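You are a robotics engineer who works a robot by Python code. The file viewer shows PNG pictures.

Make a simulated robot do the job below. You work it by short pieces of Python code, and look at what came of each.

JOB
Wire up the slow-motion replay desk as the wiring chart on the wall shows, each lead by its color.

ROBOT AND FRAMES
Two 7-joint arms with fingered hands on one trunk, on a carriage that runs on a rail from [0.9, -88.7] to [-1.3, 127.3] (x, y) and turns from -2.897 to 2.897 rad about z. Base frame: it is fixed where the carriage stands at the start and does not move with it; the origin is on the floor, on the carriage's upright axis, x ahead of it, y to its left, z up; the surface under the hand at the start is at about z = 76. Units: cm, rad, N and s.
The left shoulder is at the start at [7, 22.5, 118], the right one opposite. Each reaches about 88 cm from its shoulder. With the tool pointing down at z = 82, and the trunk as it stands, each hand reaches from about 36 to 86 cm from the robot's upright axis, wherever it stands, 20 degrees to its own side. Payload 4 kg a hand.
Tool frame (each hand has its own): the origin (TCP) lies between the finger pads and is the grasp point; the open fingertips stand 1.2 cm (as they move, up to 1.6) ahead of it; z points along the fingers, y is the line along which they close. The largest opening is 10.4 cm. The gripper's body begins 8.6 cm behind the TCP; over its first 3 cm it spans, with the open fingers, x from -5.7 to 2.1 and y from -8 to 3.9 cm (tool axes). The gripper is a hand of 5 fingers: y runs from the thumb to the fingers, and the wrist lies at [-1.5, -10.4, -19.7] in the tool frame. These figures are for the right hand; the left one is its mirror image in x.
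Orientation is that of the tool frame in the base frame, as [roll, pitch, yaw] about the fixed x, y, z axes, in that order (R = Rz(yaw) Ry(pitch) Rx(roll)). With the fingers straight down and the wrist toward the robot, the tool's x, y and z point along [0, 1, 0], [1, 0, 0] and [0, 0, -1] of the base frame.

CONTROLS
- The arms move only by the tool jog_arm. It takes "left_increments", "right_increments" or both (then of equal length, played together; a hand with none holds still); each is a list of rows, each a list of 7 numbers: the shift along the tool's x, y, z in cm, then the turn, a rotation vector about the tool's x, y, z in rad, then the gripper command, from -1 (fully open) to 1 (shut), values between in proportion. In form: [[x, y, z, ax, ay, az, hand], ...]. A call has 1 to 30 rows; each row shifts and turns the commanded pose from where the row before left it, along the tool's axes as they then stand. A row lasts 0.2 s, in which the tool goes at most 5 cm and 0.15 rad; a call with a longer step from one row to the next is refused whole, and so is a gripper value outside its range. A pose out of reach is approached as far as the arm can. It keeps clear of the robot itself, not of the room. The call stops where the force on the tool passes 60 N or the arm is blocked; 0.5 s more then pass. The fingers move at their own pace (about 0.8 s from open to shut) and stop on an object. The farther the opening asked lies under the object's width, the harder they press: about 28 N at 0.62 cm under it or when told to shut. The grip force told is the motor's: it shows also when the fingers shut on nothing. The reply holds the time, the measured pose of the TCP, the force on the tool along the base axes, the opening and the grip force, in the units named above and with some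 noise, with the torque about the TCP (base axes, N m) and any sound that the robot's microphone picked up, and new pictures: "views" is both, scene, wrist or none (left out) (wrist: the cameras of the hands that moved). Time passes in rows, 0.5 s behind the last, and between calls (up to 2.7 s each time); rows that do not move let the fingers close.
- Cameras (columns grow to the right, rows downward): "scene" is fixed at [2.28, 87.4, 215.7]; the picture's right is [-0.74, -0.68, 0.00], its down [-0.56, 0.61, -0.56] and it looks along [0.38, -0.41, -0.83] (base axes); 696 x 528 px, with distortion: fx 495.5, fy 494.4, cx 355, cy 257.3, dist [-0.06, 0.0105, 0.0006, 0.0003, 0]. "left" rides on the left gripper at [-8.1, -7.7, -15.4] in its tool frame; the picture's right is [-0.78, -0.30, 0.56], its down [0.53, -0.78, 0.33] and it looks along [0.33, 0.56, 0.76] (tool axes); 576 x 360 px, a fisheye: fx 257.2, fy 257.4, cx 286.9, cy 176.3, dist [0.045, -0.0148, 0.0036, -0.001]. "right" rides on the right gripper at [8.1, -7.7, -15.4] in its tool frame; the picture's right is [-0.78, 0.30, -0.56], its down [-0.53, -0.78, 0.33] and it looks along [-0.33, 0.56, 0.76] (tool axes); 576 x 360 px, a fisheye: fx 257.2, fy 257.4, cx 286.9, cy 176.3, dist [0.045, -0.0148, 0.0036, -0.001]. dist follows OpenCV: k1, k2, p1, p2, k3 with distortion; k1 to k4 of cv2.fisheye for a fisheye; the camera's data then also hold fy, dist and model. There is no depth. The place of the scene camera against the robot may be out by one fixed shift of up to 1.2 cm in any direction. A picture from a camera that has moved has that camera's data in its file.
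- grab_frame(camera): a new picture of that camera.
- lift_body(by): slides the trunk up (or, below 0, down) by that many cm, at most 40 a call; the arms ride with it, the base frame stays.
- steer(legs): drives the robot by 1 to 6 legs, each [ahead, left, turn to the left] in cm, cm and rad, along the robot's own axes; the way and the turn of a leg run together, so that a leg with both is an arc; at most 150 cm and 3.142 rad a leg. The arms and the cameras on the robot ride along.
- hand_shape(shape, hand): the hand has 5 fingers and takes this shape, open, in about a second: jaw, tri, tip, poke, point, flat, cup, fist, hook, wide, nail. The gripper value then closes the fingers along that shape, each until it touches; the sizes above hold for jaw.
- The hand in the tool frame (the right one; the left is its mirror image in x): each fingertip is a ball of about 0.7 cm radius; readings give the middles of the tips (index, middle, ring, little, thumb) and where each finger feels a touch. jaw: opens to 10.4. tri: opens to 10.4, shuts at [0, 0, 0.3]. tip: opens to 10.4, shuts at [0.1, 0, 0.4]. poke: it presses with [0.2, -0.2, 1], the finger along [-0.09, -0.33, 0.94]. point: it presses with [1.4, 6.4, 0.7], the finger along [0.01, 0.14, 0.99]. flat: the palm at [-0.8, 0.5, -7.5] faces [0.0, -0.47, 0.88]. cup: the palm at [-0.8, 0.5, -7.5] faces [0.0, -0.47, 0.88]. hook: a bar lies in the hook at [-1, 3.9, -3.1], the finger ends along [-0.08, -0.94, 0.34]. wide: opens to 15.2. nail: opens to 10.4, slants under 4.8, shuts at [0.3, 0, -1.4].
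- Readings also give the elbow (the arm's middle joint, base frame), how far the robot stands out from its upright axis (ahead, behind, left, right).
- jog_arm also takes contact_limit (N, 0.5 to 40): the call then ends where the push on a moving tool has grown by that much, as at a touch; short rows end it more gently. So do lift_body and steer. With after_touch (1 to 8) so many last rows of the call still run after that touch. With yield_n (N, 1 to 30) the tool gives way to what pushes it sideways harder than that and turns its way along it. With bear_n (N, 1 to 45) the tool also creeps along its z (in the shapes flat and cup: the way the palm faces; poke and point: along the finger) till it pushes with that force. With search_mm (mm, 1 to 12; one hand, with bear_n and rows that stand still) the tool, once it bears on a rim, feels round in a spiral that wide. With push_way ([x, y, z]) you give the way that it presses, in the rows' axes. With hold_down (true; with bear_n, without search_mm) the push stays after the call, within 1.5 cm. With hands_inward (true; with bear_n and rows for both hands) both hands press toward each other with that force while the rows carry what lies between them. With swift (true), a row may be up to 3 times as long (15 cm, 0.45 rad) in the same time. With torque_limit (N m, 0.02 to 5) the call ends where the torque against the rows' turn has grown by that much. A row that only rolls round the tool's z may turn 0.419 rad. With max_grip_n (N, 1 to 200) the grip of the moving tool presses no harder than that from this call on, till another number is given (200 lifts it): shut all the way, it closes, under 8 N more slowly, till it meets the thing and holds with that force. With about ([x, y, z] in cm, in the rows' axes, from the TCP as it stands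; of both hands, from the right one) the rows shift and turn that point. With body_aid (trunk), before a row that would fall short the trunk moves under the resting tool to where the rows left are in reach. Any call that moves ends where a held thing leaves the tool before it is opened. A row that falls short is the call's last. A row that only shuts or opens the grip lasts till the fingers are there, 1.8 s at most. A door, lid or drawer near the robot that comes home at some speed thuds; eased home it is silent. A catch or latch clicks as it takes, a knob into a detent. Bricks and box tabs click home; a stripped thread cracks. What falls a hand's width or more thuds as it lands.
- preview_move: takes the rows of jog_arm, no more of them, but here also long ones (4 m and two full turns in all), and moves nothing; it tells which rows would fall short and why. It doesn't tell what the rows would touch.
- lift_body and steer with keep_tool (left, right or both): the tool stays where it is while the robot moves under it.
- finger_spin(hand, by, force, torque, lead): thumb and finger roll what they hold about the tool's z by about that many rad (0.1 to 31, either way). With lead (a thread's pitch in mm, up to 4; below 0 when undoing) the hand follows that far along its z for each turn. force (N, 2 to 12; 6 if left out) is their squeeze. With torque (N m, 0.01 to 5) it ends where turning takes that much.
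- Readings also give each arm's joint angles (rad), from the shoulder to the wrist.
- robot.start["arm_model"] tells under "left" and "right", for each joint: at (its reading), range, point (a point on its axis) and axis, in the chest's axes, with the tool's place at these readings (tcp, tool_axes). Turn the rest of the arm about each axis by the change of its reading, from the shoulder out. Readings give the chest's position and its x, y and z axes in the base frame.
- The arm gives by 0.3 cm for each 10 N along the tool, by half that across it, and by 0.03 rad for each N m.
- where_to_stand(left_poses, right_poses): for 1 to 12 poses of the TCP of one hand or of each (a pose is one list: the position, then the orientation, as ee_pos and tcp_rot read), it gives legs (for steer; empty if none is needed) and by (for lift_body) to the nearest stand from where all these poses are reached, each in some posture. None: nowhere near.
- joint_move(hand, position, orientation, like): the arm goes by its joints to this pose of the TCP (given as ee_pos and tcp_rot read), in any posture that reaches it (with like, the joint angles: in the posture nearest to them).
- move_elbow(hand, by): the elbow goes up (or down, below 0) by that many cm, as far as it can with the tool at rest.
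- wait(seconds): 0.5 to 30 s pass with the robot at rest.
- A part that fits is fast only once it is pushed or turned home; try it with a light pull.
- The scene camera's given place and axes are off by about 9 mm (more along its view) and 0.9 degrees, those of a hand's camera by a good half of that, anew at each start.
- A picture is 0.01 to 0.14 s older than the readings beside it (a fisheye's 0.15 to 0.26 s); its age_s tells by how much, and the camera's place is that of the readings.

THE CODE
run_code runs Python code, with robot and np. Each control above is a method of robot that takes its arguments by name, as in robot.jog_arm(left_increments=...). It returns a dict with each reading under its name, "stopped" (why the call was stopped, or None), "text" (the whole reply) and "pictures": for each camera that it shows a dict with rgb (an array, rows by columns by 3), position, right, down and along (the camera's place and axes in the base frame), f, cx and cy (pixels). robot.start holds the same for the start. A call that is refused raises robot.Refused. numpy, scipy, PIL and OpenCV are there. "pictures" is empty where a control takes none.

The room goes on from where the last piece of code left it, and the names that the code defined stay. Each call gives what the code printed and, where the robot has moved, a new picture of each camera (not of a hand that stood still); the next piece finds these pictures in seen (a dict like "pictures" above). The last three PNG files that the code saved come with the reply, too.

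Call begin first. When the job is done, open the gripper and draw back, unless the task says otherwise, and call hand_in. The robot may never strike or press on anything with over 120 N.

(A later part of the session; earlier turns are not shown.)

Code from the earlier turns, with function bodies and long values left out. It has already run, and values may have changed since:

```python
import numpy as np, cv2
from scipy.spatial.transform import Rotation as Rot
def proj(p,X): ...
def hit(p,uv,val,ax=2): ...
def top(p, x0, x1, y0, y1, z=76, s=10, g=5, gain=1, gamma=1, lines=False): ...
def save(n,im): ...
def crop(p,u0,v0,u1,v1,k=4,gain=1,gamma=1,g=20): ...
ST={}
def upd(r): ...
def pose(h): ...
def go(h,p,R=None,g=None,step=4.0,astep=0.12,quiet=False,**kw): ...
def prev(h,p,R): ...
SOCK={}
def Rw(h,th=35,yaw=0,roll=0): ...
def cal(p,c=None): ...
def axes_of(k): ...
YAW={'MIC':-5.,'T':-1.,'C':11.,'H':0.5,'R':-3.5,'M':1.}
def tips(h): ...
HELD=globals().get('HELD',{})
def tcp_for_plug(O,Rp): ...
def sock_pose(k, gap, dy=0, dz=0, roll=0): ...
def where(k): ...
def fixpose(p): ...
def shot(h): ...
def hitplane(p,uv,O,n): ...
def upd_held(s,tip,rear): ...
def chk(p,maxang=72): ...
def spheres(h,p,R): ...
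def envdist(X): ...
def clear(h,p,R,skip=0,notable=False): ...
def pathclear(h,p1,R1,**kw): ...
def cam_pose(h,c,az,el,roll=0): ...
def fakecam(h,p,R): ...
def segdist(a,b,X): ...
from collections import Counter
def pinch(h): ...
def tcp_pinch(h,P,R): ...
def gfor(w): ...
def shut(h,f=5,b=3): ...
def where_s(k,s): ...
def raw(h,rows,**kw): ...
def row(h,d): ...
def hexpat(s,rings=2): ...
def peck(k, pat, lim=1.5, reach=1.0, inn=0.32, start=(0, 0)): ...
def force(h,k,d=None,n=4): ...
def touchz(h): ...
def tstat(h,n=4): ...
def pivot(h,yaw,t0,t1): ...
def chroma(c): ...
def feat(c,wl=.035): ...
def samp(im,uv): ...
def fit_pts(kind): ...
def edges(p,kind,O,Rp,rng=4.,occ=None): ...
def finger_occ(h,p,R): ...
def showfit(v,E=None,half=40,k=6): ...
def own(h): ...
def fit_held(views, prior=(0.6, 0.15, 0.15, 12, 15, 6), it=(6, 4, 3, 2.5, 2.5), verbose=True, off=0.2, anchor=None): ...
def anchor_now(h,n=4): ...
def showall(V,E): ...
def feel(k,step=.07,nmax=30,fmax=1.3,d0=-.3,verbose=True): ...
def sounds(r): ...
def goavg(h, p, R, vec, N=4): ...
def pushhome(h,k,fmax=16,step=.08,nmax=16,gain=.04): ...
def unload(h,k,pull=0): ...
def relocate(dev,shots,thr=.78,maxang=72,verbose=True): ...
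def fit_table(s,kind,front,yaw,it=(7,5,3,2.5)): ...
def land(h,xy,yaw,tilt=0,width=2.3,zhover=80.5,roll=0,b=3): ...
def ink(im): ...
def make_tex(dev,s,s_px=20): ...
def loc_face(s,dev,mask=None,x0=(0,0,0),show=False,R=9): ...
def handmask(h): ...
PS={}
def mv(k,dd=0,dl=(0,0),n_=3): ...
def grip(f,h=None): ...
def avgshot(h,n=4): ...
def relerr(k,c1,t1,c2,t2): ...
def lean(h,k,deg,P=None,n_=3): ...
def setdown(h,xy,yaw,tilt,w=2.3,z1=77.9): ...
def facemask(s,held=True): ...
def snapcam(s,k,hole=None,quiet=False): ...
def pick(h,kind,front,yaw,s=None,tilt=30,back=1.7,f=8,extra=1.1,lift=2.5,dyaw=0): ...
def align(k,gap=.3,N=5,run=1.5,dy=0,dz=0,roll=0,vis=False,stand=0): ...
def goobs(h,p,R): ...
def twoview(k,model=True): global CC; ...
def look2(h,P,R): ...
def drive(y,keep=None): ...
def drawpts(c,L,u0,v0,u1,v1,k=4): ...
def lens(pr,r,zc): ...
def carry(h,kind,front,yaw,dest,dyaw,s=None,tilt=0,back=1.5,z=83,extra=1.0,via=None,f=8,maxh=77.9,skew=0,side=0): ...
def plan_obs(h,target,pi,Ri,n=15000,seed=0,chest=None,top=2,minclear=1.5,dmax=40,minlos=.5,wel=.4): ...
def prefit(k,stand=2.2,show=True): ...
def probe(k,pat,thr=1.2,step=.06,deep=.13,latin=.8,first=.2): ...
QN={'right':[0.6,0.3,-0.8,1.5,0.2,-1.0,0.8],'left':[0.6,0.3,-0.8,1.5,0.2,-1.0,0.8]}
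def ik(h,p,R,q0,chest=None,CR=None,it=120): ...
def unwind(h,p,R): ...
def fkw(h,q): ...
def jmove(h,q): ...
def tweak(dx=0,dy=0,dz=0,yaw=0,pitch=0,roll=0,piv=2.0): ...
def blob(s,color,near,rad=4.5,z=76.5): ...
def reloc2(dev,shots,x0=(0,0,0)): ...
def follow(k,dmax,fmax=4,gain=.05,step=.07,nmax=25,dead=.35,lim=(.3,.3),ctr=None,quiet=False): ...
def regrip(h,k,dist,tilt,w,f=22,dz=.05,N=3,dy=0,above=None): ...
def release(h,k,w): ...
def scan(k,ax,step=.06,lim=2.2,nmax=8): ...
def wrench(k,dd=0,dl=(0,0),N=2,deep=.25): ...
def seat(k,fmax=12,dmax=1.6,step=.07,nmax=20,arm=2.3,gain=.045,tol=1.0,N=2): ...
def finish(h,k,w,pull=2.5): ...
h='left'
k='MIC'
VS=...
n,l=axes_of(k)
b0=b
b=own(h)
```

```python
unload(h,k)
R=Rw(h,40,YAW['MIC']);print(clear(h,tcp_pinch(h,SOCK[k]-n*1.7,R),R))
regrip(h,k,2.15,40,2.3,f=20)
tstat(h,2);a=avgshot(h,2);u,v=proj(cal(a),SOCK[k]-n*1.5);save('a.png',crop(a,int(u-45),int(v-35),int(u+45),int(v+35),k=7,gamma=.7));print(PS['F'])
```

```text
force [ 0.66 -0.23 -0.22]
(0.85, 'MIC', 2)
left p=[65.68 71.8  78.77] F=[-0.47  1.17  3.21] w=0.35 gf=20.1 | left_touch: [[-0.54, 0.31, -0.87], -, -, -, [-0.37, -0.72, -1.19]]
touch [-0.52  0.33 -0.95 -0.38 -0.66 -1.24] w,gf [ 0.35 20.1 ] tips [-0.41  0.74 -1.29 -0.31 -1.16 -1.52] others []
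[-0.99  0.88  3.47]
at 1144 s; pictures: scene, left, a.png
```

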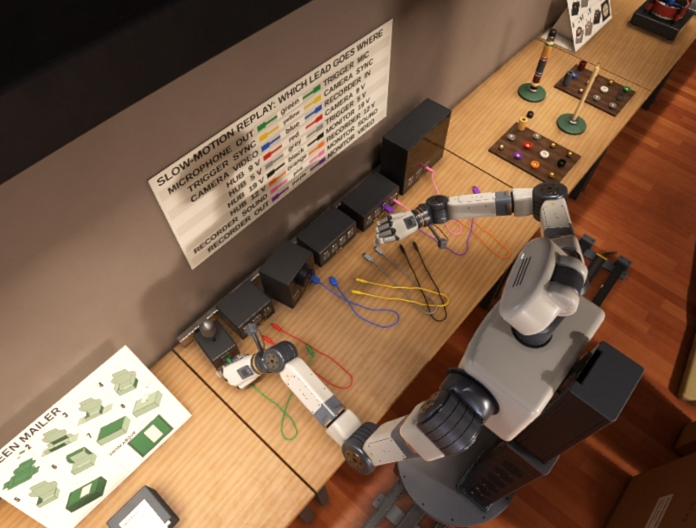

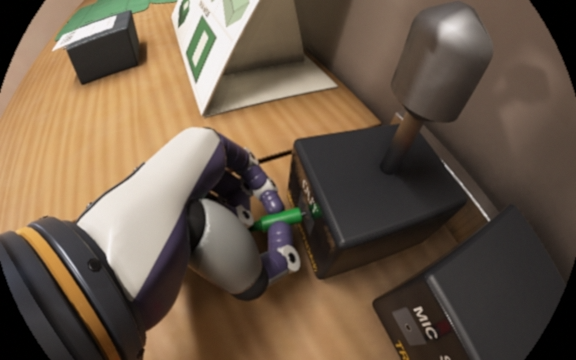

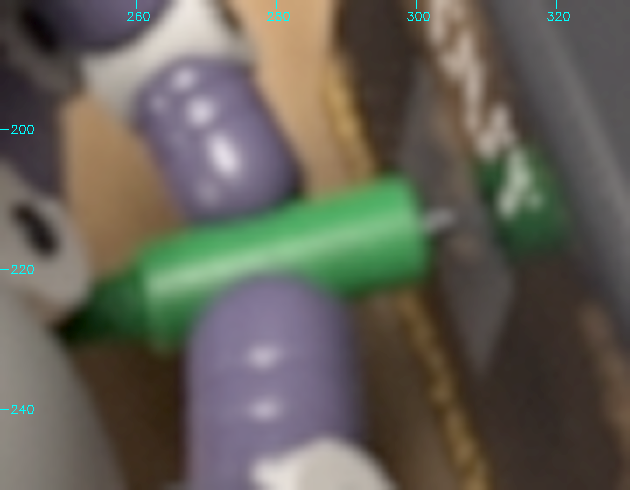

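```python
seat(k,fmax=14,dmax=1.35,step=.09,nmax=22,arm=2.6,gain=.04,N=1,tol=1.3)
tstat(h,2);a=avgshot(h,2);u,v=proj(cal(a),SOCK[k]-n*1.5);save('a.png',crop(a,int(u-45),int(v-35),int(u+45),int(v+35),k=7,gamma=.7))
```

```text
d 0.00 [0. 0.] F [-0.7  1.1  3.4] M [-0.  10.7  2.3] w 0.35
d 0.00 [-0.04  0.1 ] F [-1.2  1.3  2.6] M [-2.1  9.4  2.1] w 0.35
d 0.00 [-0.07  0.2 ] F [-0.6  3.4  1. ] M [ 1.   4.  -2.9] w 0.32
d 0.09 [-0.02  0.26] F [-2.3  2.6 -0.1] M [-1.7  7.  -1.9] w 0.32
d 0.09 [0.01 0.36] F [-2.2  2.5 -1. ] M [3.4 1.8 3.2] w 0.33
d 0.18 [-0.04  0.39] F [-3.2  1.6 -1.2] M [-4.   1.2  5.2] w 0.33
d 0.27 [-0.12  0.41] F [-4.8  3.9 -0.8] M [-2.8 -3.9 -0.5] w 0.33
d 0.36 [-0.12  0.35] F [-6.6  3.2  0.3] M [-1.5  3.1  1.3] w 0.33
d 0.45 [-0.14  0.4 ] F [-6.4  3.9  0.1] M [-3.6  0.3 -0. ] w 0.33
d 0.54 [-0.13  0.4 ] F [-8.5  2.9 -0.5] M [1.4 1.2 1.1] w 0.34
d 0.63 [-0.15  0.42] F [-9.3  2.1 -1.2] M [-1.8  4.4  1.6] w 0.38
d 0.72 [-0.18  0.49] F [-9.4  2.5 -1.5] M [-3.6 -3.2  3. ] w 0.38
d 0.81 [-0.22  0.44] F [-9.7  1.5 -1.4] M [-0.9  2.3  5.6] w 0.35
d 0.81 [-0.31  0.47] F [-7.4  3.3 -0.9] M [1.8 2.5 1. ] w 0.31
d 0.90 [-0.32  0.51] F [-8.6  2.5 -1.2] M [-2.1 -0.2  4.8] w 0.31
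d 0.99 [-0.4   0.51] F [-9.3  2.9 -1.7] M [-0.6 -1.   1.5] w 0.31
d 1.08 [-0.42  0.49] F [-6.7  1.7 -1.3] M [-0.8  3.   5.3] w 0.3
d 1.17 [-0.5   0.54] F [-6.8  2.4 -1.6] M [ 0.2 -0.1  7.7] w 0.3
d 1.17 [-0.6   0.54] F [-5.8  2.  -1.7] M [1.3 2.8 8.2] w 0.3
d 1.17 [-0.7   0.58] F [-4.5  3.1 -1.7] M [0.1 3.6 9. ] w 0.29
snap False
touch [-0.58  0.41 -0.79 -0.22 -0.67 -1.2 ] w,gf [ 0.29 20.1 ] tips [-0.35  0.82 -1.18 -0.28 -1.17 -1.51] others []
at 1162 s; pictures: scene, left, a.png
```

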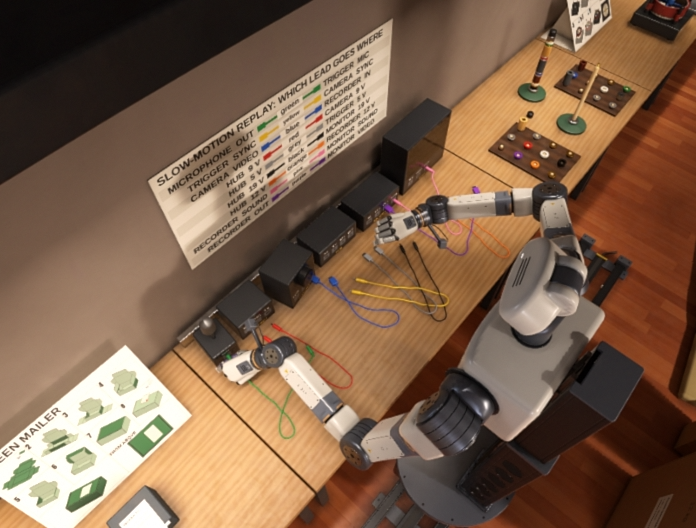

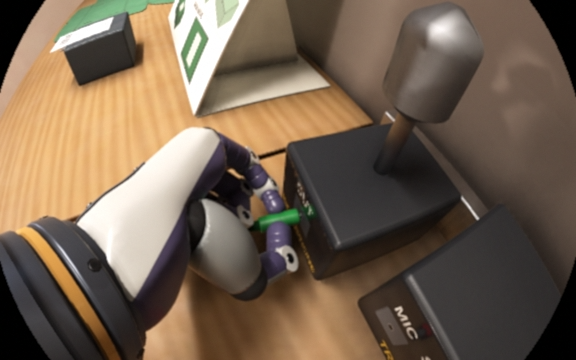

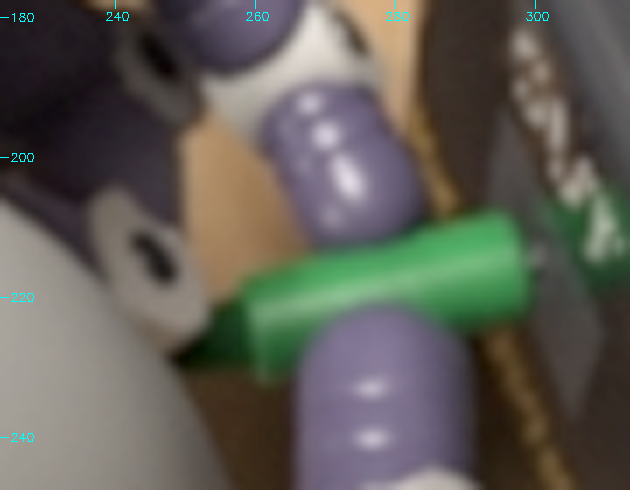

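```python
unload(h,k)
a=avgshot(h,3)
save('a.png',np.hstack([top(cal(x),64,79,64,77,z=83.8,s=40,g=1,gamma=.7) for x in(b0[0],VS[4],a)]))
u,v=proj(cal(a),SOCK[k]-n*1.5);save('b.png',crop(a,int(u-35),int(v-35),int(u+55),int(v+35),k=7,gamma=.7))
```

```text
force [-0.36  0.89 -0.67]
at 1166 s; pictures: scene, a.png, b.png
```

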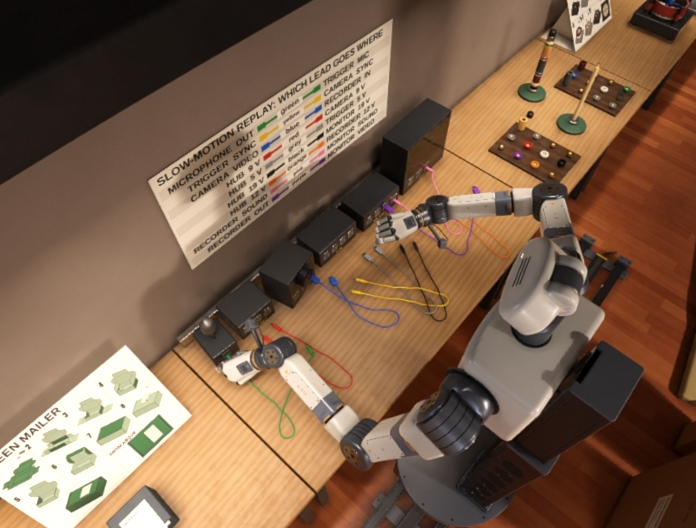

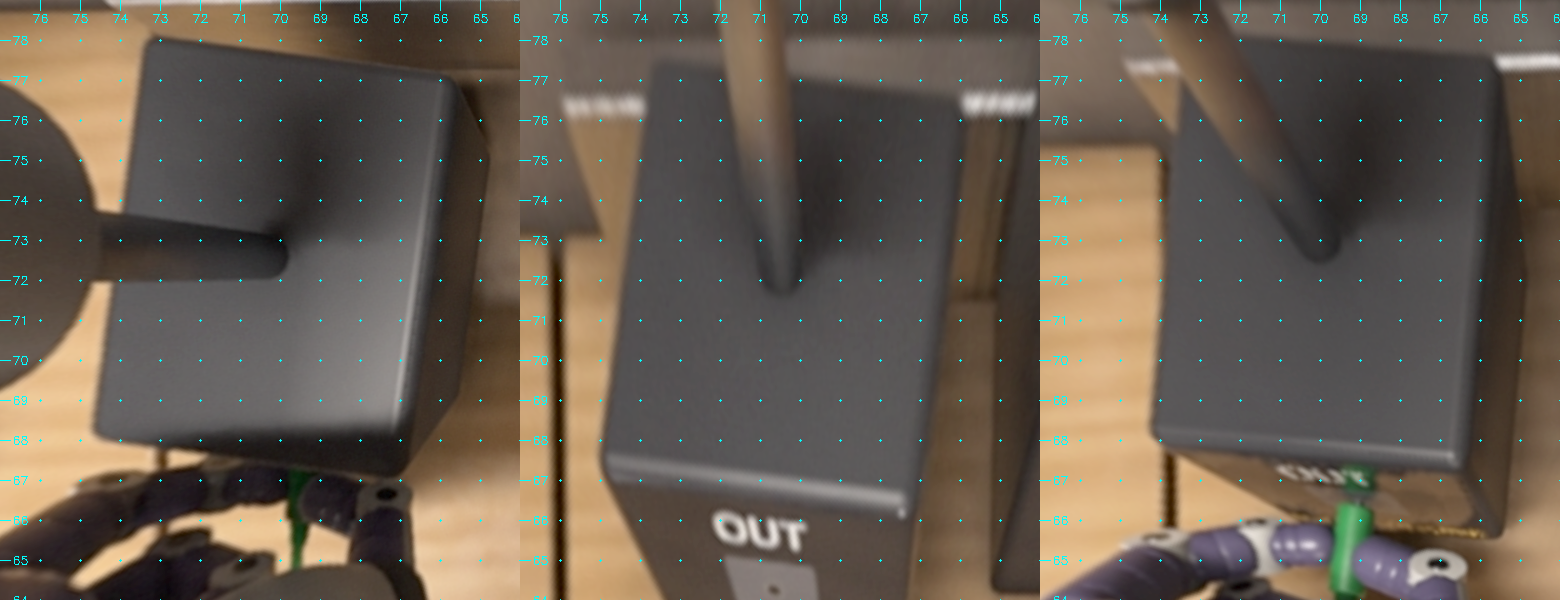

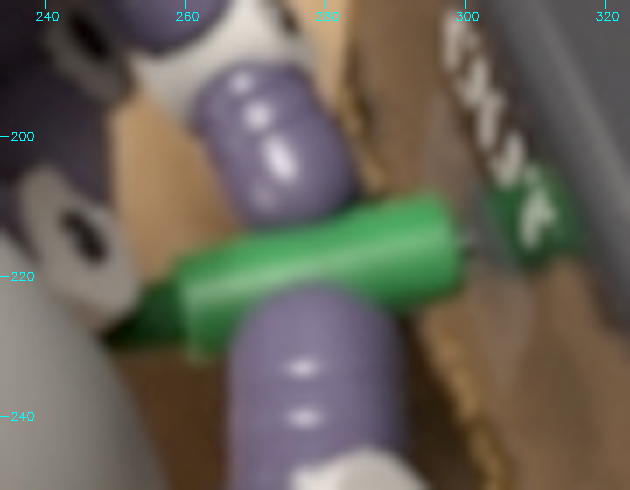

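```python
X=hit(cal(a),(302.5,214.5),79.95);print(X,SOCK[k])
SOCK[k]=np.array(X);YAW['MIC']=-4.4;n,l=axes_of(k)
regrip(h,k,1.95,30,2.0,f=17,dz=.3)
tstat(h,3)
F,M=wrench(k,N=3);print(F,M)
a=avgshot(h,2);u,v=proj(cal(a),SOCK[k]-n*1.5);save('a.png',crop(a,int(u-45),int(v-35),int(u+45),int(v+35),k=7,gamma=.7))
```

```text
[67.92 70.71 79.95] [67.14 71.28 79.95]
left p=[66.59 71.08 78.8 ] F=[-0.02  0.36  0.36] w=0.49 gf=16.9 | left_touch: [[-0.47, 0.24, -0.97], -, -, -, [-0.37, -0.71, -1.05]]
touch [-0.52  0.33 -0.99 -0.4  -0.68 -1.09] w,gf [ 0.49 16.9 ] tips [-0.33  0.85 -1.39 -0.25 -1.19 -1.64] others []
[0.09 0.16 0.24] [2.5  1.45 1.05]
at 1178 s; pictures: scene, left, a.png
```

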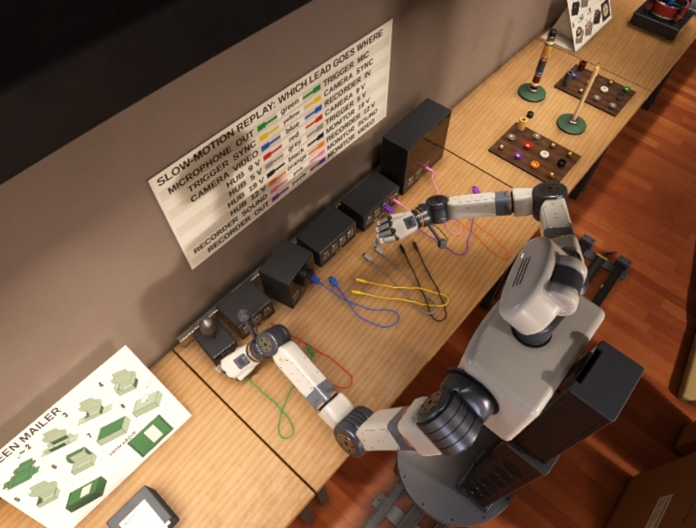

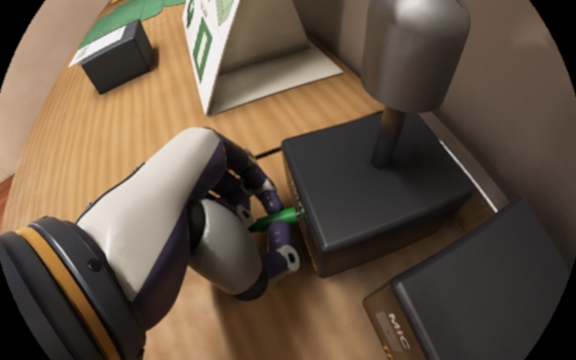

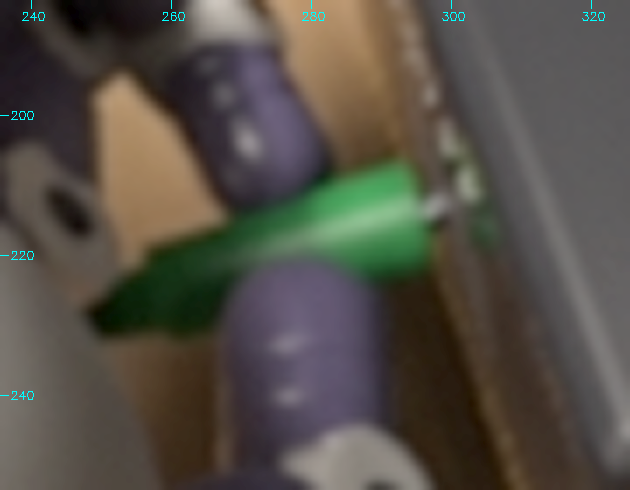

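```python
def seat(k,fmax=12,dmax=1.6,step=.08,nmax=20,arm=2.3,gain=.04,tol=1.3,N=1,wm=.5,lim=.3):
    h=HELD['h'];PS['snap']=False;F,M=wrench(k,N=N);Fm=0;c0=PS['lat'].copy()
    for i in range(nmax):
        e=wm*np.array([-M[2],M[1]])/arm+(1-wm)*F[1:]
        print('d %.2f'%PS['d'],PS['lat'].round(2),'F',F.round(1),'M',M[1:].round(0),'w',ST[h+'_gripper_width'])
        Fm=max(Fm,-F[0])
        if PS['snap'] or PS['d']>dmax or (Fm>8 and -F[0]<.7*Fm): break
        if -F[0]>fmax and np.abs(e).max()<tol: break
        s=np.clip(PS['lat']+np.clip(e*gain,-.1,.1),c0-lim,c0+lim)-PS['lat']
        F,M=wrench(k,step if ((np.abs(e).max()<tol*1.6 or np.abs(s).max()<.02) and -F[0]<fmax) else 0,s,N=N)
    print('snap',PS['snap'])
seat(k,fmax=13,dmax=1.15,step=.09,wm=.3)
tstat(h,2);a=avgshot(h,2);u,v=proj(cal(a),SOCK[k]-n*1.5);save('a.png',crop(a,int(u-45),int(v-35),int(u+45),int(v+35),k=7,gamma=.7))
```

```text
d 0.00 [0. 0.] F [0.  0.2 0.6] M [3. 2.] w 0.49
d 0.09 [-0.    0.03] F [-0.2  0.2  0.3] M [2. 4.] w 0.49
d 0.18 [-0.02  0.05] F [-3.  -0.1 -0.2] M [3. 2.] w 0.49
d 0.27 [-0.03  0.06] F [-4.   0.5 -0.1] M [2. 2.] w 0.48
d 0.36 [-0.03  0.07] F [-4.8  0.3 -0.2] M [4. 2.] w 0.48
d 0.45 [-0.03  0.08] F [-6.7  0.1 -0. ] M [1. 2.] w 0.48
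d 0.54 [-0.04  0.09] F [-7.   0.4  0. ] M [2. 1.] w 0.45
d 0.63 [-0.03  0.1 ] F [-6.5 -0.6  0.2] M [1. 3.] w 0.4
d 0.72 [-0.07  0.11] F [-7.5 -0.6 -0. ] M [ 3. -1.] w 0.4
d 0.81 [-0.08  0.12] F [-8.1  0.1  0.1] M [ 6. -0.] w 0.4
d 0.90 [-0.08  0.16] F [-8.   0.4 -0.4] M [-2. -4.] w 0.4
d 0.99 [-0.05  0.13] F [-7.3 -0.3 -0.7] M [3. 0.] w 0.4
d 1.08 [-0.06  0.13] F [-7.8 -0.1 -0.4] M [2. 3.] w 0.41
d 1.17 [-0.07  0.13] F [-8.  -0.2 -0.3] M [-0.  3.] w 0.41
snap False
touch [-0.51  0.4  -0.99 -0.43 -0.71 -1.06] w,gf [ 0.41 16.75] tips [-0.36  0.84 -1.32 -0.32 -1.13 -1.63] others []
at 1192 s; pictures: scene, left, a.png
```

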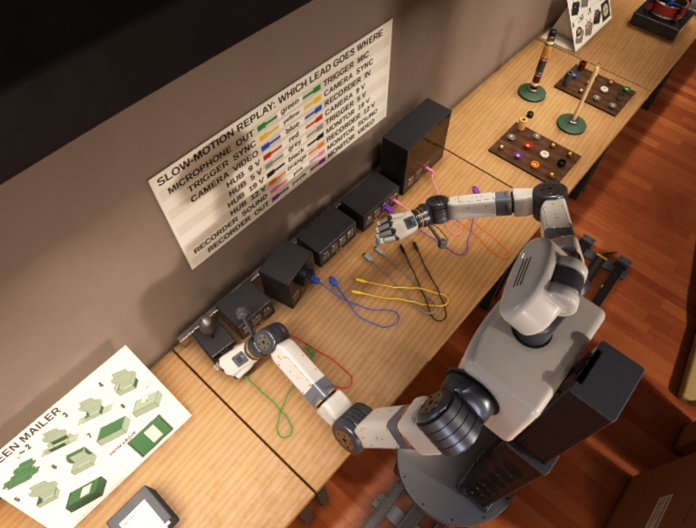

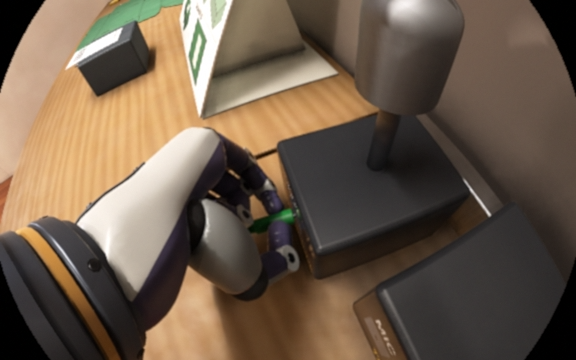

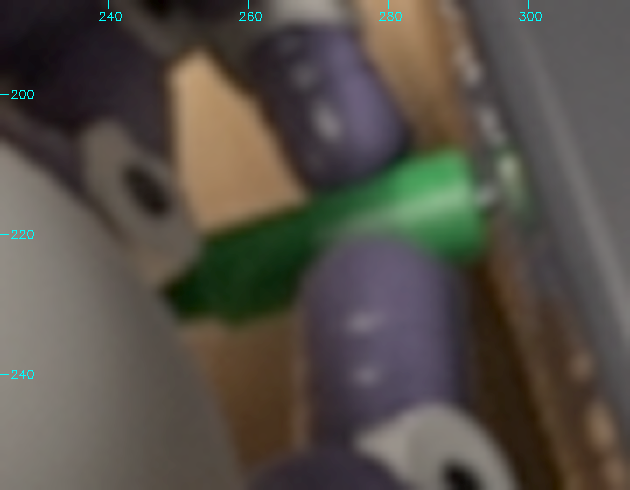

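```python
release(h,k,2.3)
s1=look2('left',[55,76,83],Rw('left',30,-8));s1=avgshot('left',3)
u,v=proj(cal(s1),SOCK[k]-n*1.);save('a.png',crop(s1,int(u-50),int(v-45),int(u+50),int(v+45),k=7,gamma=.7))
save('b.png',top(cal(s1),62,80,63,79,z=76,s=36,g=1,gamma=.7))
X,r=spheres('right',np.zeros(3),np.eye(3));print(np.c_[X,r].round(1))
print({a:np.round(b,1) for a,b in envdist(np.array([[72.8,70,95.]])).items()})
```

```text
force [-0.15  0.09 -0.16]
[[  0.3   1.2  -1.4   0.8]
 [  0.3  -1.2  -1.4   0.8]
 [  0.3  -3.6  -1.7   1. ]
 [  0.6  -4.   -4.    1.2]
 [  1.   -4.2  -6.5   1.6]
 [  0.5  -3.5  -9.    2.2]
 [  0.5   3.   -2.7   0.9]
 [  0.6   4.   -5.    1.1]
 [  0.6   3.   -8.5   1.4]
 [ -1.2   3.   -4.7   1.1]
 [ -2.8   2.8  -4.9   1.1]
 [ -4.3   2.2  -5.3   1.1]
 [ -4.    0.   -4.8   1. ]
 [ -4.    1.   -8.5   1.8]
 [ -1.5  -0.5 -10.    3.6]
 [ -1.5  -4.  -12.5   4. ]
 [ -1.5  -7.5 -16.    4.7]
 [ -1.5 -10.4 -19.7   5.5]
 [  8.5  -8.4 -16.3   2.1]
 [  5.   -8.  -16.5   1.5]]
{'table': array([19.]), 'wall': array([11.2]), 'MIC': array([12.]), 'T': array([12.3]), 'C': array([22.3]), 'H': array([42.2]), 'R': array([62.4]), 'M': array([83.7]), 'lens': array([27.]), 'pole': array([-1.])}
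at 1203 s; pictures: scene, left, a.png, b.png
```

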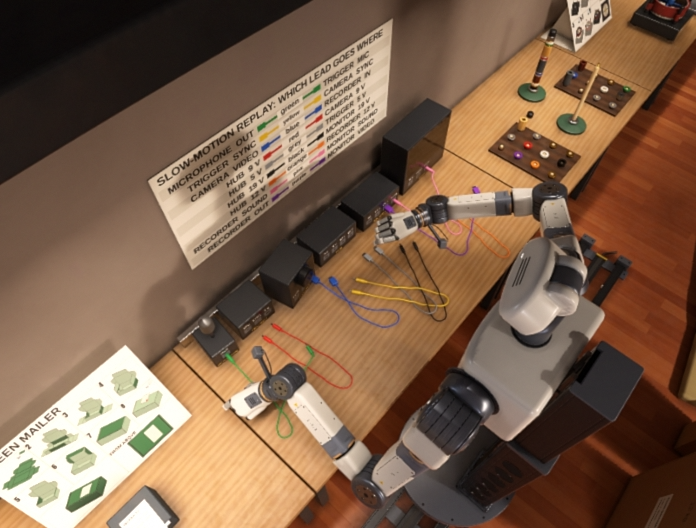

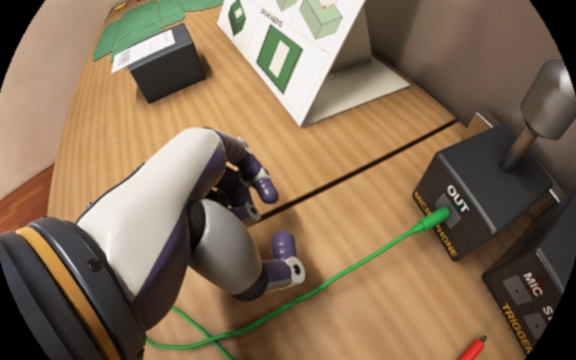

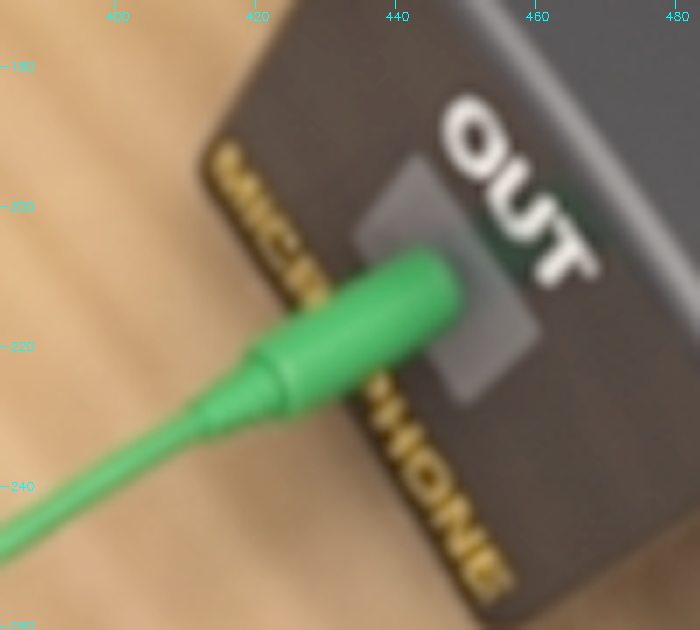

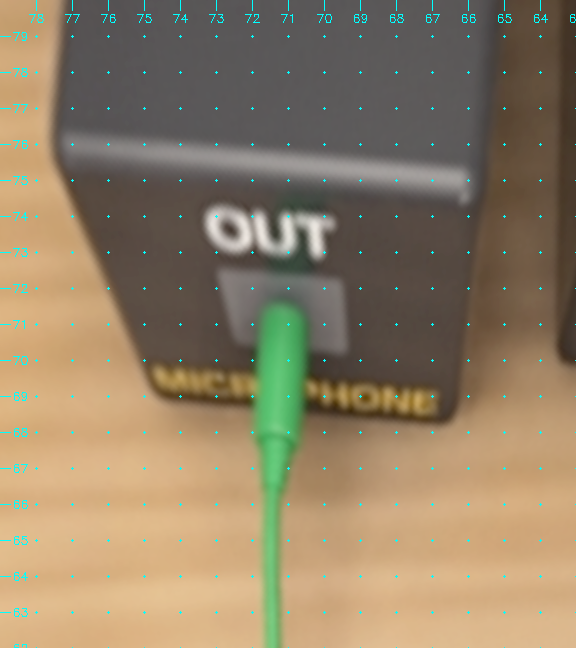

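```python
X=np.array(hit(cal(s1),(447,210.6),79.95));print(X);SOCK['MIC']=X;YAW['MIC']=-4.8;n,l=axes_of('MIC')
PT=np.array([1.4,6.4,0.]);FD=np.array([.01,.14,.99])
def sph_point(h,p,R):
    X,r=spheres('right',np.zeros(3),np.eye(3))
    X=np.vstack([[PT-FD*d for d in(2,4,6,8)],[[0,-3,-3],[-1.2,2.5,-2.5],[-3.5,2,-3]],X[3:6],X[8:]]);r=np.r_[[.9,1,1.1,1.4],[1.8,1.6,1.8],r[3:6],r[8:]]
    if h=='left': X=X*[-1,1,1]
    return X@R.T+p,r
def arm_sph(pts,p,R,h):
    w=p+R@(np.array([-1.5,-10.4,-19.7])*([1,1,1] if h=='right' else [-1,1,1]));e=pts[3]
    return np.array([w+(e-w)*t for t in(.25,.5,.75,1)]),np.array([4.8,4.8,5.5,7])
def plan_press(h,P,po,Ro,chest,N=3000,seed=0,maxlean=42):
    o='left' if h=='right' else 'right';sg=1 if h=='right' else -1;rng=np.random.default_rng(seed);chest=np.array(chest,float);sh=chest+[7,-sg*22.5,0]
    qo,e,ea,mo,ptso=ik(o,po,Ro,QN[o],chest=chest);print('other arm err %.2f margin %.2f'%(e,mo))
    Xo,ro=spheres(o,po,Ro);A,ra=arm_sph(ptso,po,Ro,o);Xo=np.vstack([Xo,A]);ro=np.r_[ro,ra];out=[]
    fd=FD*[sg,1,1];pt=PT*[sg,1,1]
    for _ in range(N):
        ln=np.radians(rng.uniform(0,maxlean));az=rng.uniform(-np.pi,np.pi);d=np.array([np.sin(ln)*np.cos(az),np.sin(ln)*np.sin(az),-np.cos(ln)])
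        R=Rot.from_rotvec(d*rng.uniform(-np.pi,np.pi)).as_matrix()@Rot.align_vectors([d],[fd])[0].as_matrix();p=P+[0,0,.7]-R@pt
        X,r=sph_point(h,p,R)
        if np.linalg.norm(X[-3]-sh)>61.5: continue
        D=envdist(X);c=min((v-r).min() for v in D.values())
        if c<.7: continue
        cs=(np.linalg.norm(X[:,None]-Xo[None],axis=2)-r[:,None]-ro[None]).min()
        if cs<3: continue
        out.append((-min(cs,7)*.5+np.degrees(ln)*.1-min(c,1.3)*3,p,R,c,cs,np.degrees(ln),np.degrees(az)))
    out.sort(key=lambda a:a[0]);res=[]
    for a in out[:25]:
        q,e,ea,m,pts=ik(h,a[1],a[2],ST[h+'_joint angles'],chest=chest,it=60)
        if e<.2 and m>.15:
            A,ra=arm_sph(pts,a[1],a[2],h);ca=min((v-ra).min() for v in envdist(A).values());cs=(np.linalg.norm(A[:,None]-Xo[None],axis=2)-ra[:,None]-ro[None]).min()
            print('env %.1f self %.1f lean %.0f az %.0f'%a[3:],'margin %.2f arm env %.1f self %.1f'%(m,ca,cs),'q',q.round(2));res.append((a[1],a[2],q))
            if len(res)>=3: break
    print(len(out));return res
Ro=Rw('left',35,YAW['MIC']);po=tcp_pinch('left',SOCK['MIC']-n*1.8,Ro)
P=SOCK['MIC']+n*2.6-l*2.5;P[2]=84.3
for ch in([0,48,119.5],[0,54,119.5],[0,54,114]):
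    print(ch);res=plan_press('right',P,po,Ro,ch)
print(ST['right_joint angles'])
```

```text
[68.34 70.58 79.95]
[0, 48, 119.5]
other arm err 0.00 margin 0.40
0
[0, 54, 119.5]
other arm err 0.00 margin 0.34
0
[0, 54, 114]
other arm err 0.00 margin 0.32
0
[0.911, 1.038, -1.295, 1.688, 0.021, 0.641, 0.567]
at 1203 s; pictures: none, as the robot has not moved
```

```python
for z in(85,88,92,96,100):
    print(z,[round(float(envdist(np.array([[x,y,z]]))['pole'][0]),1) for x,y in((72,71),(76,71),(68,71),(72,67),(72,75))])
save('a.png',np.hstack([a['rgb'],s1['rgb']]))
# project candidate head model
c=cal(s1);ctr=SOCK['MIC']+n*5.1
for z in(83.3,87,88,89,92,93,94,95): print(z,proj(c,[ctr[0],ctr[1],z]).round(0))
```

```text
85 [-1.5, 0.5, 2.5, 1.6, 1.6]
88 [-1.5, 0.5, 2.5, 1.6, 1.6]
92 [-1.5, 0.5, 2.5, 1.6, 1.6]
96 [0.0, 0.5, 2.5, 1.6, 1.6]
100 [4.0, 4.0, 4.7, 4.3, 4.3]
83.3 [500. 169.]
87 [522. 142.]
88 [528. 133.]
89 [535. 124.]
92 [556.  94.]
93 [563.  83.]
94 [570.  71.]
95 [577.  58.]
at 1203 s; pictures: a.png
```

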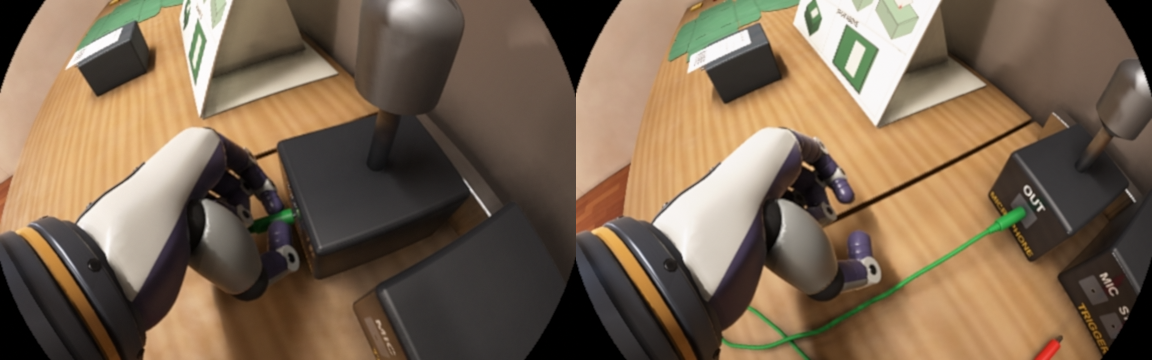

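```python
_env0=envdist
def envdist(X):
    D=_env0(X);c=SOCK['MIC']+axes_of('MIC')[0]*5.3;X=np.asarray(X)
    r=np.hypot(X[:,0]-c[0],X[:,1]-c[1]);dz=np.maximum(X[:,2]-95,0);dl=np.maximum(88.5-X[:,2],0)
    D['pole']=np.minimum(np.hypot(np.maximum(r-2.,0),dz+dl),np.hypot(np.maximum(r-.7,0),dz));return D
def plan_press(h,P,po,Ro,chest,N=6000,seed=0,maxlean=50,reach=62):
    o='left' if h=='right' else 'right';sg=1 if h=='right' else -1;rng=np.random.default_rng(seed);chest=np.array(chest,float);sh=chest+[7,-sg*22.5,0]
    qo,e,ea,mo,ptso=ik(o,po,Ro,QN[o],chest=chest);print('other arm err %.2f margin %.2f'%(e,mo))
    Xo,ro=spheres(o,po,Ro);A,ra=arm_sph(ptso,po,Ro,o);Xo=np.vstack([Xo,A]);ro=np.r_[ro,ra];out=[];cn=Counter()
    fd=FD*[sg,1,1];pt=PT*[sg,1,1]
    for _ in range(N):
        ln=np.radians(rng.uniform(0,maxlean));az=rng.uniform(-np.pi,np.pi);d=np.array([np.sin(ln)*np.cos(az),np.sin(ln)*np.sin(az),-np.cos(ln)])
        R=Rot.from_rotvec(d*rng.uniform(-np.pi,np.pi)).as_matrix()@Rot.align_vectors([d],[fd])[0].as_matrix();p=P+[0,0,.7]-R@pt
        X,r=sph_point(h,p,R)
        if np.linalg.norm(X[-3]-sh)>reach: cn['reach']+=1;continue
        D=envdist(X);c,nm=min(((v-r).min(),a) for a,v in D.items())
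        if c<.7: cn[nm]+=1;continue
        cs=(np.linalg.norm(X[:,None]-Xo[None],axis=2)-r[:,None]-ro[None]).min()
        if cs<2.5: cn['self']+=1;continue
        out.append((-min(cs,7)*.5+np.degrees(ln)*.1-min(c,1.3)*3,p,R,c,cs,np.degrees(ln),np.degrees(az)))
    out.sort(key=lambda a:a[0]);res=[]
    for a in out[:25]:
        q,e,ea,m,pts=ik(h,a[1],a[2],ST[h+'_joint angles'],chest=chest,it=60)
        if e<.2 and m>.15:
            A,ra=arm_sph(pts,a[1],a[2],h);ca=min((v-ra).min() for v in envdist(A).values());cs=(np.linalg.norm(A[:,None]-Xo[None],axis=2)-ra[:,None]-ro[None]).min()
            print('env %.1f self %.1f lean %.0f az %.0f'%a[3:],'margin %.2f arm env %.1f self %.1f'%(m,ca,cs),'q',q.round(2));res.append((a[1],a[2],q))
            if len(res)>=3: break
    print(len(out),cn);return res
for nn in(2.2,8):
  P=SOCK['MIC']+n*nn-l*2.7;P[2]=84.3
  for ch in([0,54,117],[0,62,114]):
    print(nn,ch);res=plan_press('right',P,po,Ro,ch)
```

```text
2.2 [0, 54, 117]
other arm err 0.00 margin 0.33
0 Counter({'reach': 5028, 'self': 791, 'T': 118, 'pole': 61, 'C': 2})
2.2 [0, 62, 114]
other arm err 0.00 margin 0.23
0 Counter({'reach': 4459, 'self': 1139, 'pole': 242, 'T': 153, 'C': 7})
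8 [0, 54, 117]
other arm err 0.00 margin 0.33
0 Counter({'reach': 5676, 'T': 212, 'pole': 102, 'self': 8, 'MIC': 2})
8 [0, 62, 114]
other arm err 0.00 margin 0.23
env 0.7 self 3.4 lean 38 az 18 margin 0.66 arm env 8.5 self 9.3 q [ 1.38  0.26 -1.61  0.87 -1.15  0.52  1.68]
env 0.8 self 3.1 lean 42 az 18 margin 0.70 arm env 8.4 self 9.1 q [ 1.4   0.3  -1.73  0.95 -1.04  0.37  1.66]
env 1.1 self 2.8 lean 50 az 18 margin 0.73 arm env 8.0 self 9.0 q [ 1.38  0.33 -1.72  0.99 -0.94  0.28  1.38]
4 Counter({'reach': 5175, 'pole': 401, 'T': 285, 'self': 106, 'MIC': 28, 'C': 1})
at 1203 s; pictures: none, as the robot has not moved
```

```python
Ro=Rw('left',35,YAW['MIC'],-35);po=tcp_pinch('left',SOCK['MIC']-n*1.8,Ro);print(clear('left',po,Ro),spheres('left',po,Ro)[0][[17,18]])
for nn in(2.2,):
  P=SOCK['MIC']+n*nn-l*2.7;P[2]=84.3
  for ch in([0,54,117],[0,60,117]):
    print(nn,ch);res=plan_press('right',P,po,Ro,ch)
```

```text
(0.93, 'MIC', 2) [[54.63 71.3  97.26]
 [65.02 73.77 98.53]]
2.2 [0, 54, 117]
other arm err 0.00 margin 0.45
env 1.4 self 4.0 lean 7 az 85 margin 0.17 arm env 13.9 self 15.9 q [ 1.59  0.   -2.11  0.85 -0.94  0.61  2.84]
env 1.5 self 3.8 lean 10 az 53 margin 0.31 arm env 13.8 self 16.3 q [ 1.63  0.02 -2.23  0.93 -0.81  0.44  2.7 ]
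env 1.5 self 3.5 lean 9 az 92 margin 0.46 arm env 12.1 self 14.7 q [ 1.17  0.06 -1.18  0.95  1.12 -1.01  0.04]
100 Counter({'reach': 5028, 'self': 691, 'T': 118, 'pole': 61, 'C': 2})
2.2 [0, 60, 117]
other arm err 0.00 margin 0.37
env 1.4 self 3.9 lean 5 az 55 margin 0.28 arm env 14.3 self 15.6 q [ 1.6   0.15 -2.07  0.97 -1.02  0.61  2.73]
env 1.4 self 3.9 lean 6 az 74 margin 0.23 arm env 14.9 self 15.5 q [ 1.68  0.12 -2.25  1.01 -0.83  0.52  2.77]
env 1.4 self 3.9 lean 5 az 52 margin 0.31 arm env 14.0 self 15.7 q [ 1.57  0.16 -2.01  0.96 -1.06  0.65  2.69]
150 Counter({'reach': 4653, 'self': 875, 'pole': 178, 'T': 140, 'C': 4})
at 1203 s; pictures: none, as the robot has not moved
```

```python
Ro=Rw('left',35,YAW['MIC'],-35)
pL=tcp_pinch('left',SOCK['MIC']-n*9+[0,2,5],Ro);print(pathclear('left',pL,Ro));go('left',pL,Ro,quiet=True)
drive(54,keep='left')
print(ST['left_joint angles'],ST['right_joint angles'],pose('left')[0],pose('right')[0])
res=plan_press('right',P,po,Ro,ST['chest position'])
```

```text
(6.23, 'table', 1)
left p=[60.08 72.33 83.52] F=[0.6 0.7 0.3] w=2.38 gf=0.0 err 0.41 cm 0.007 rad
chest [-0.72, 54.08, 119.37] None
[0.321, -0.007, -0.072, 1.777, -0.094, -1.62, 1.895] [0.909, 1.038, -1.295, 1.684, 0.023, 0.641, 0.565] [60.03 72.63 83.74] [55.09 40.98 95.76]
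other arm err 0.00 margin 0.44
env 1.5 self 3.8 lean 10 az 53 margin 0.31 arm env 13.6 self 16.2 q [ 1.52  0.02 -2.1   0.84 -0.96  0.49  2.7 ]
env 1.5 self 3.5 lean 9 az 92 margin 0.43 arm env 12.6 self 14.5 q [ 1.15  0.03 -1.17  0.87  1.12 -0.96 -0.03]
env 1.3 self 2.9 lean 6 az 88 margin 0.42 arm env 13.2 self 14.0 q [ 1.17  0.02 -1.19  0.86  1.1  -0.99 -0.01]
72 Counter({'reach': 5220, 'self': 579, 'T': 98, 'pole': 31})
at 1210 s; pictures: scene, right, left
```

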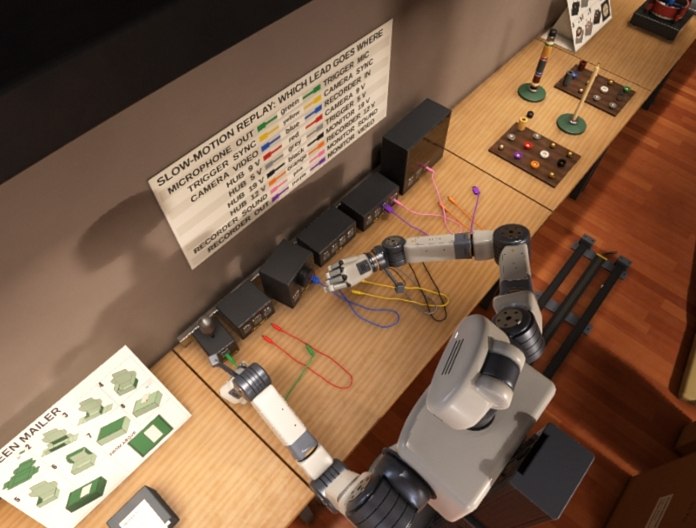

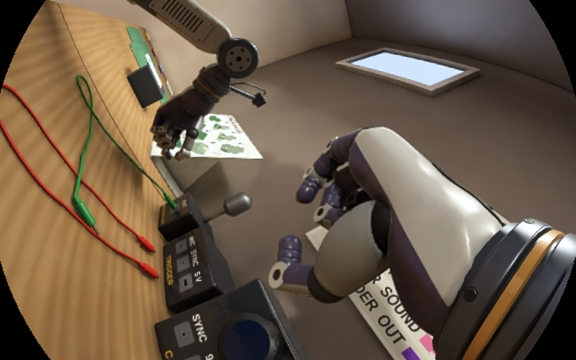

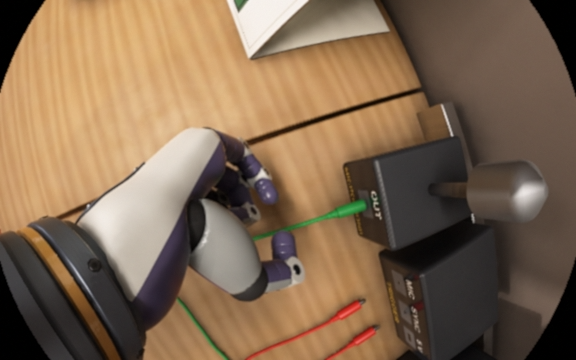

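```python
pp,Rp_,qp=res[1];print(pp,Rp_.round(2));X,r=sph_point('right',pp,Rp_);print(X[[-3,-2]].round(1))
r_=upd(robot.hand_shape(shape='point',hand='right'));print(r_['right_fingertips'])
def pathclear_pt(h,p1,R1,N=12):
    p0,R0=pose(h);o='left' if h=='right' else 'right';Xo,ro=spheres(o,*pose(o));w=Rot.from_matrix(R1@R0.T).as_rotvec();best=(99,)
    for t in np.linspace(0,1,N):
        X,r=sph_point(h,p0+(p1-p0)*t,Rot.from_rotvec(w*t).as_matrix()@R0)
        best=min(best,min((float((v-r).min()),a,t) for a,v in envdist(X).items()),(float((np.linalg.norm(X[:,None]-Xo[None],axis=2)-r[:,None]-ro[None]).min()),'self',t))
    return best
w1=pp+[-12,-14,8];print(pathclear_pt('right',w1,Rp_));print(prev('right',w1,Rp_))
```

```text
[66.72 62.23 85.11] [[-0.69  0.71 -0.1 ]
 [ 0.71  0.7   0.04]
 [ 0.1  -0.04 -0.99]]
[[ 62.3  53.  105. ]
 [ 56.4  61.7 102.5]]
[[1.4, 6.48, -0.1], [-0.89, -0.76, -5.31], [-2.46, -1.03, -5.99], [-3.83, -1.12, -6.08], [1.73, 3.35, -2.69]]
(6.848211144096701, 'C', np.float64(1.0))
every row is in reach
right fingertips at the last pose, as now bent (base frame): [[58.3, 53.9, 93.1], [55.2, 46.9, 98.4], [56.3, 45.6, 98.9], [57.1, 44.6, 98.9], [56.1, 51.8, 95.9]]
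at 1211 s; pictures: scene, right
```

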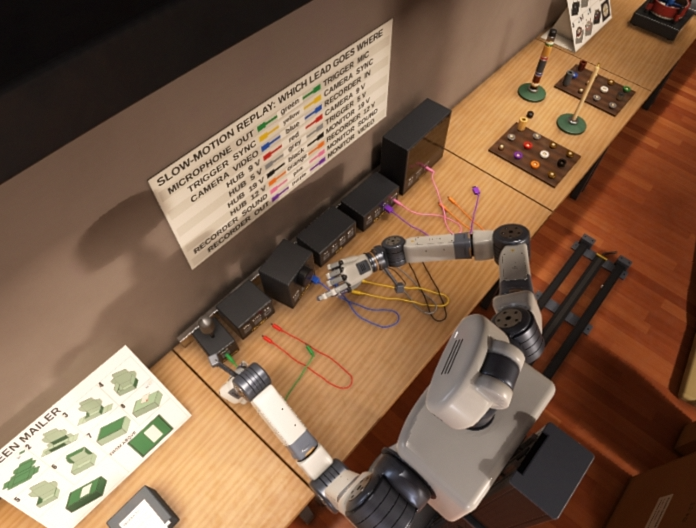

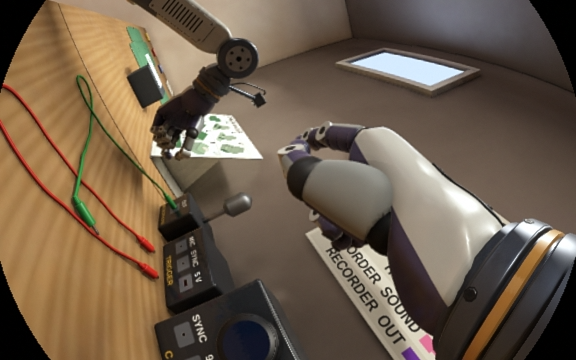

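```python
go('right',w1,Rp_,quiet=True)
w2=pp+[0,0,3];print(pathclear_pt('right',w2,Rp_));print(prev('right',w2,Rp_))
go('right',w2,Rp_,step=2,contact_limit=5);print(tips('right'),ST['right_joint angles'])
a=avgshot('left',2);save('a.png',cv2.resize(a['rgb'],None,fx=2,fy=2,interpolation=cv2.INTER_CUBIC))
```

```text
right p=[54.57 48.55 93.15] F=[-0.5 -0.2  0. ] w=0.02 gf=0.1 err 0.36 cm 0.006 rad
(1.386677855020491, 'pole', np.float64(1.0))
every row is in reach
right fingertips at the last pose, as now bent (base frame): [[70.4, 67.4, 88.1], [67.6, 60.6, 93.9], [68.5, 59.3, 94.2], [69.4, 58.4, 94.5], [68.2, 65.3, 90.9]]
right p=[66.52 62.02 88.19] F=[0.6 0.3 0.3] w=0.02 gf=0.2 err 0.30 cm 0.006 rad
[[70.1  67.42 88.14]
 [67.16 60.59 93.89]
 [68.09 59.28 94.13]
 [69.   58.4  94.48]
 [67.81 65.35 91.01]] [1.506, 0.077, -1.885, 0.937, 1.766, -0.66, 0.08]
at 1223 s; pictures: scene, right, a.png
```

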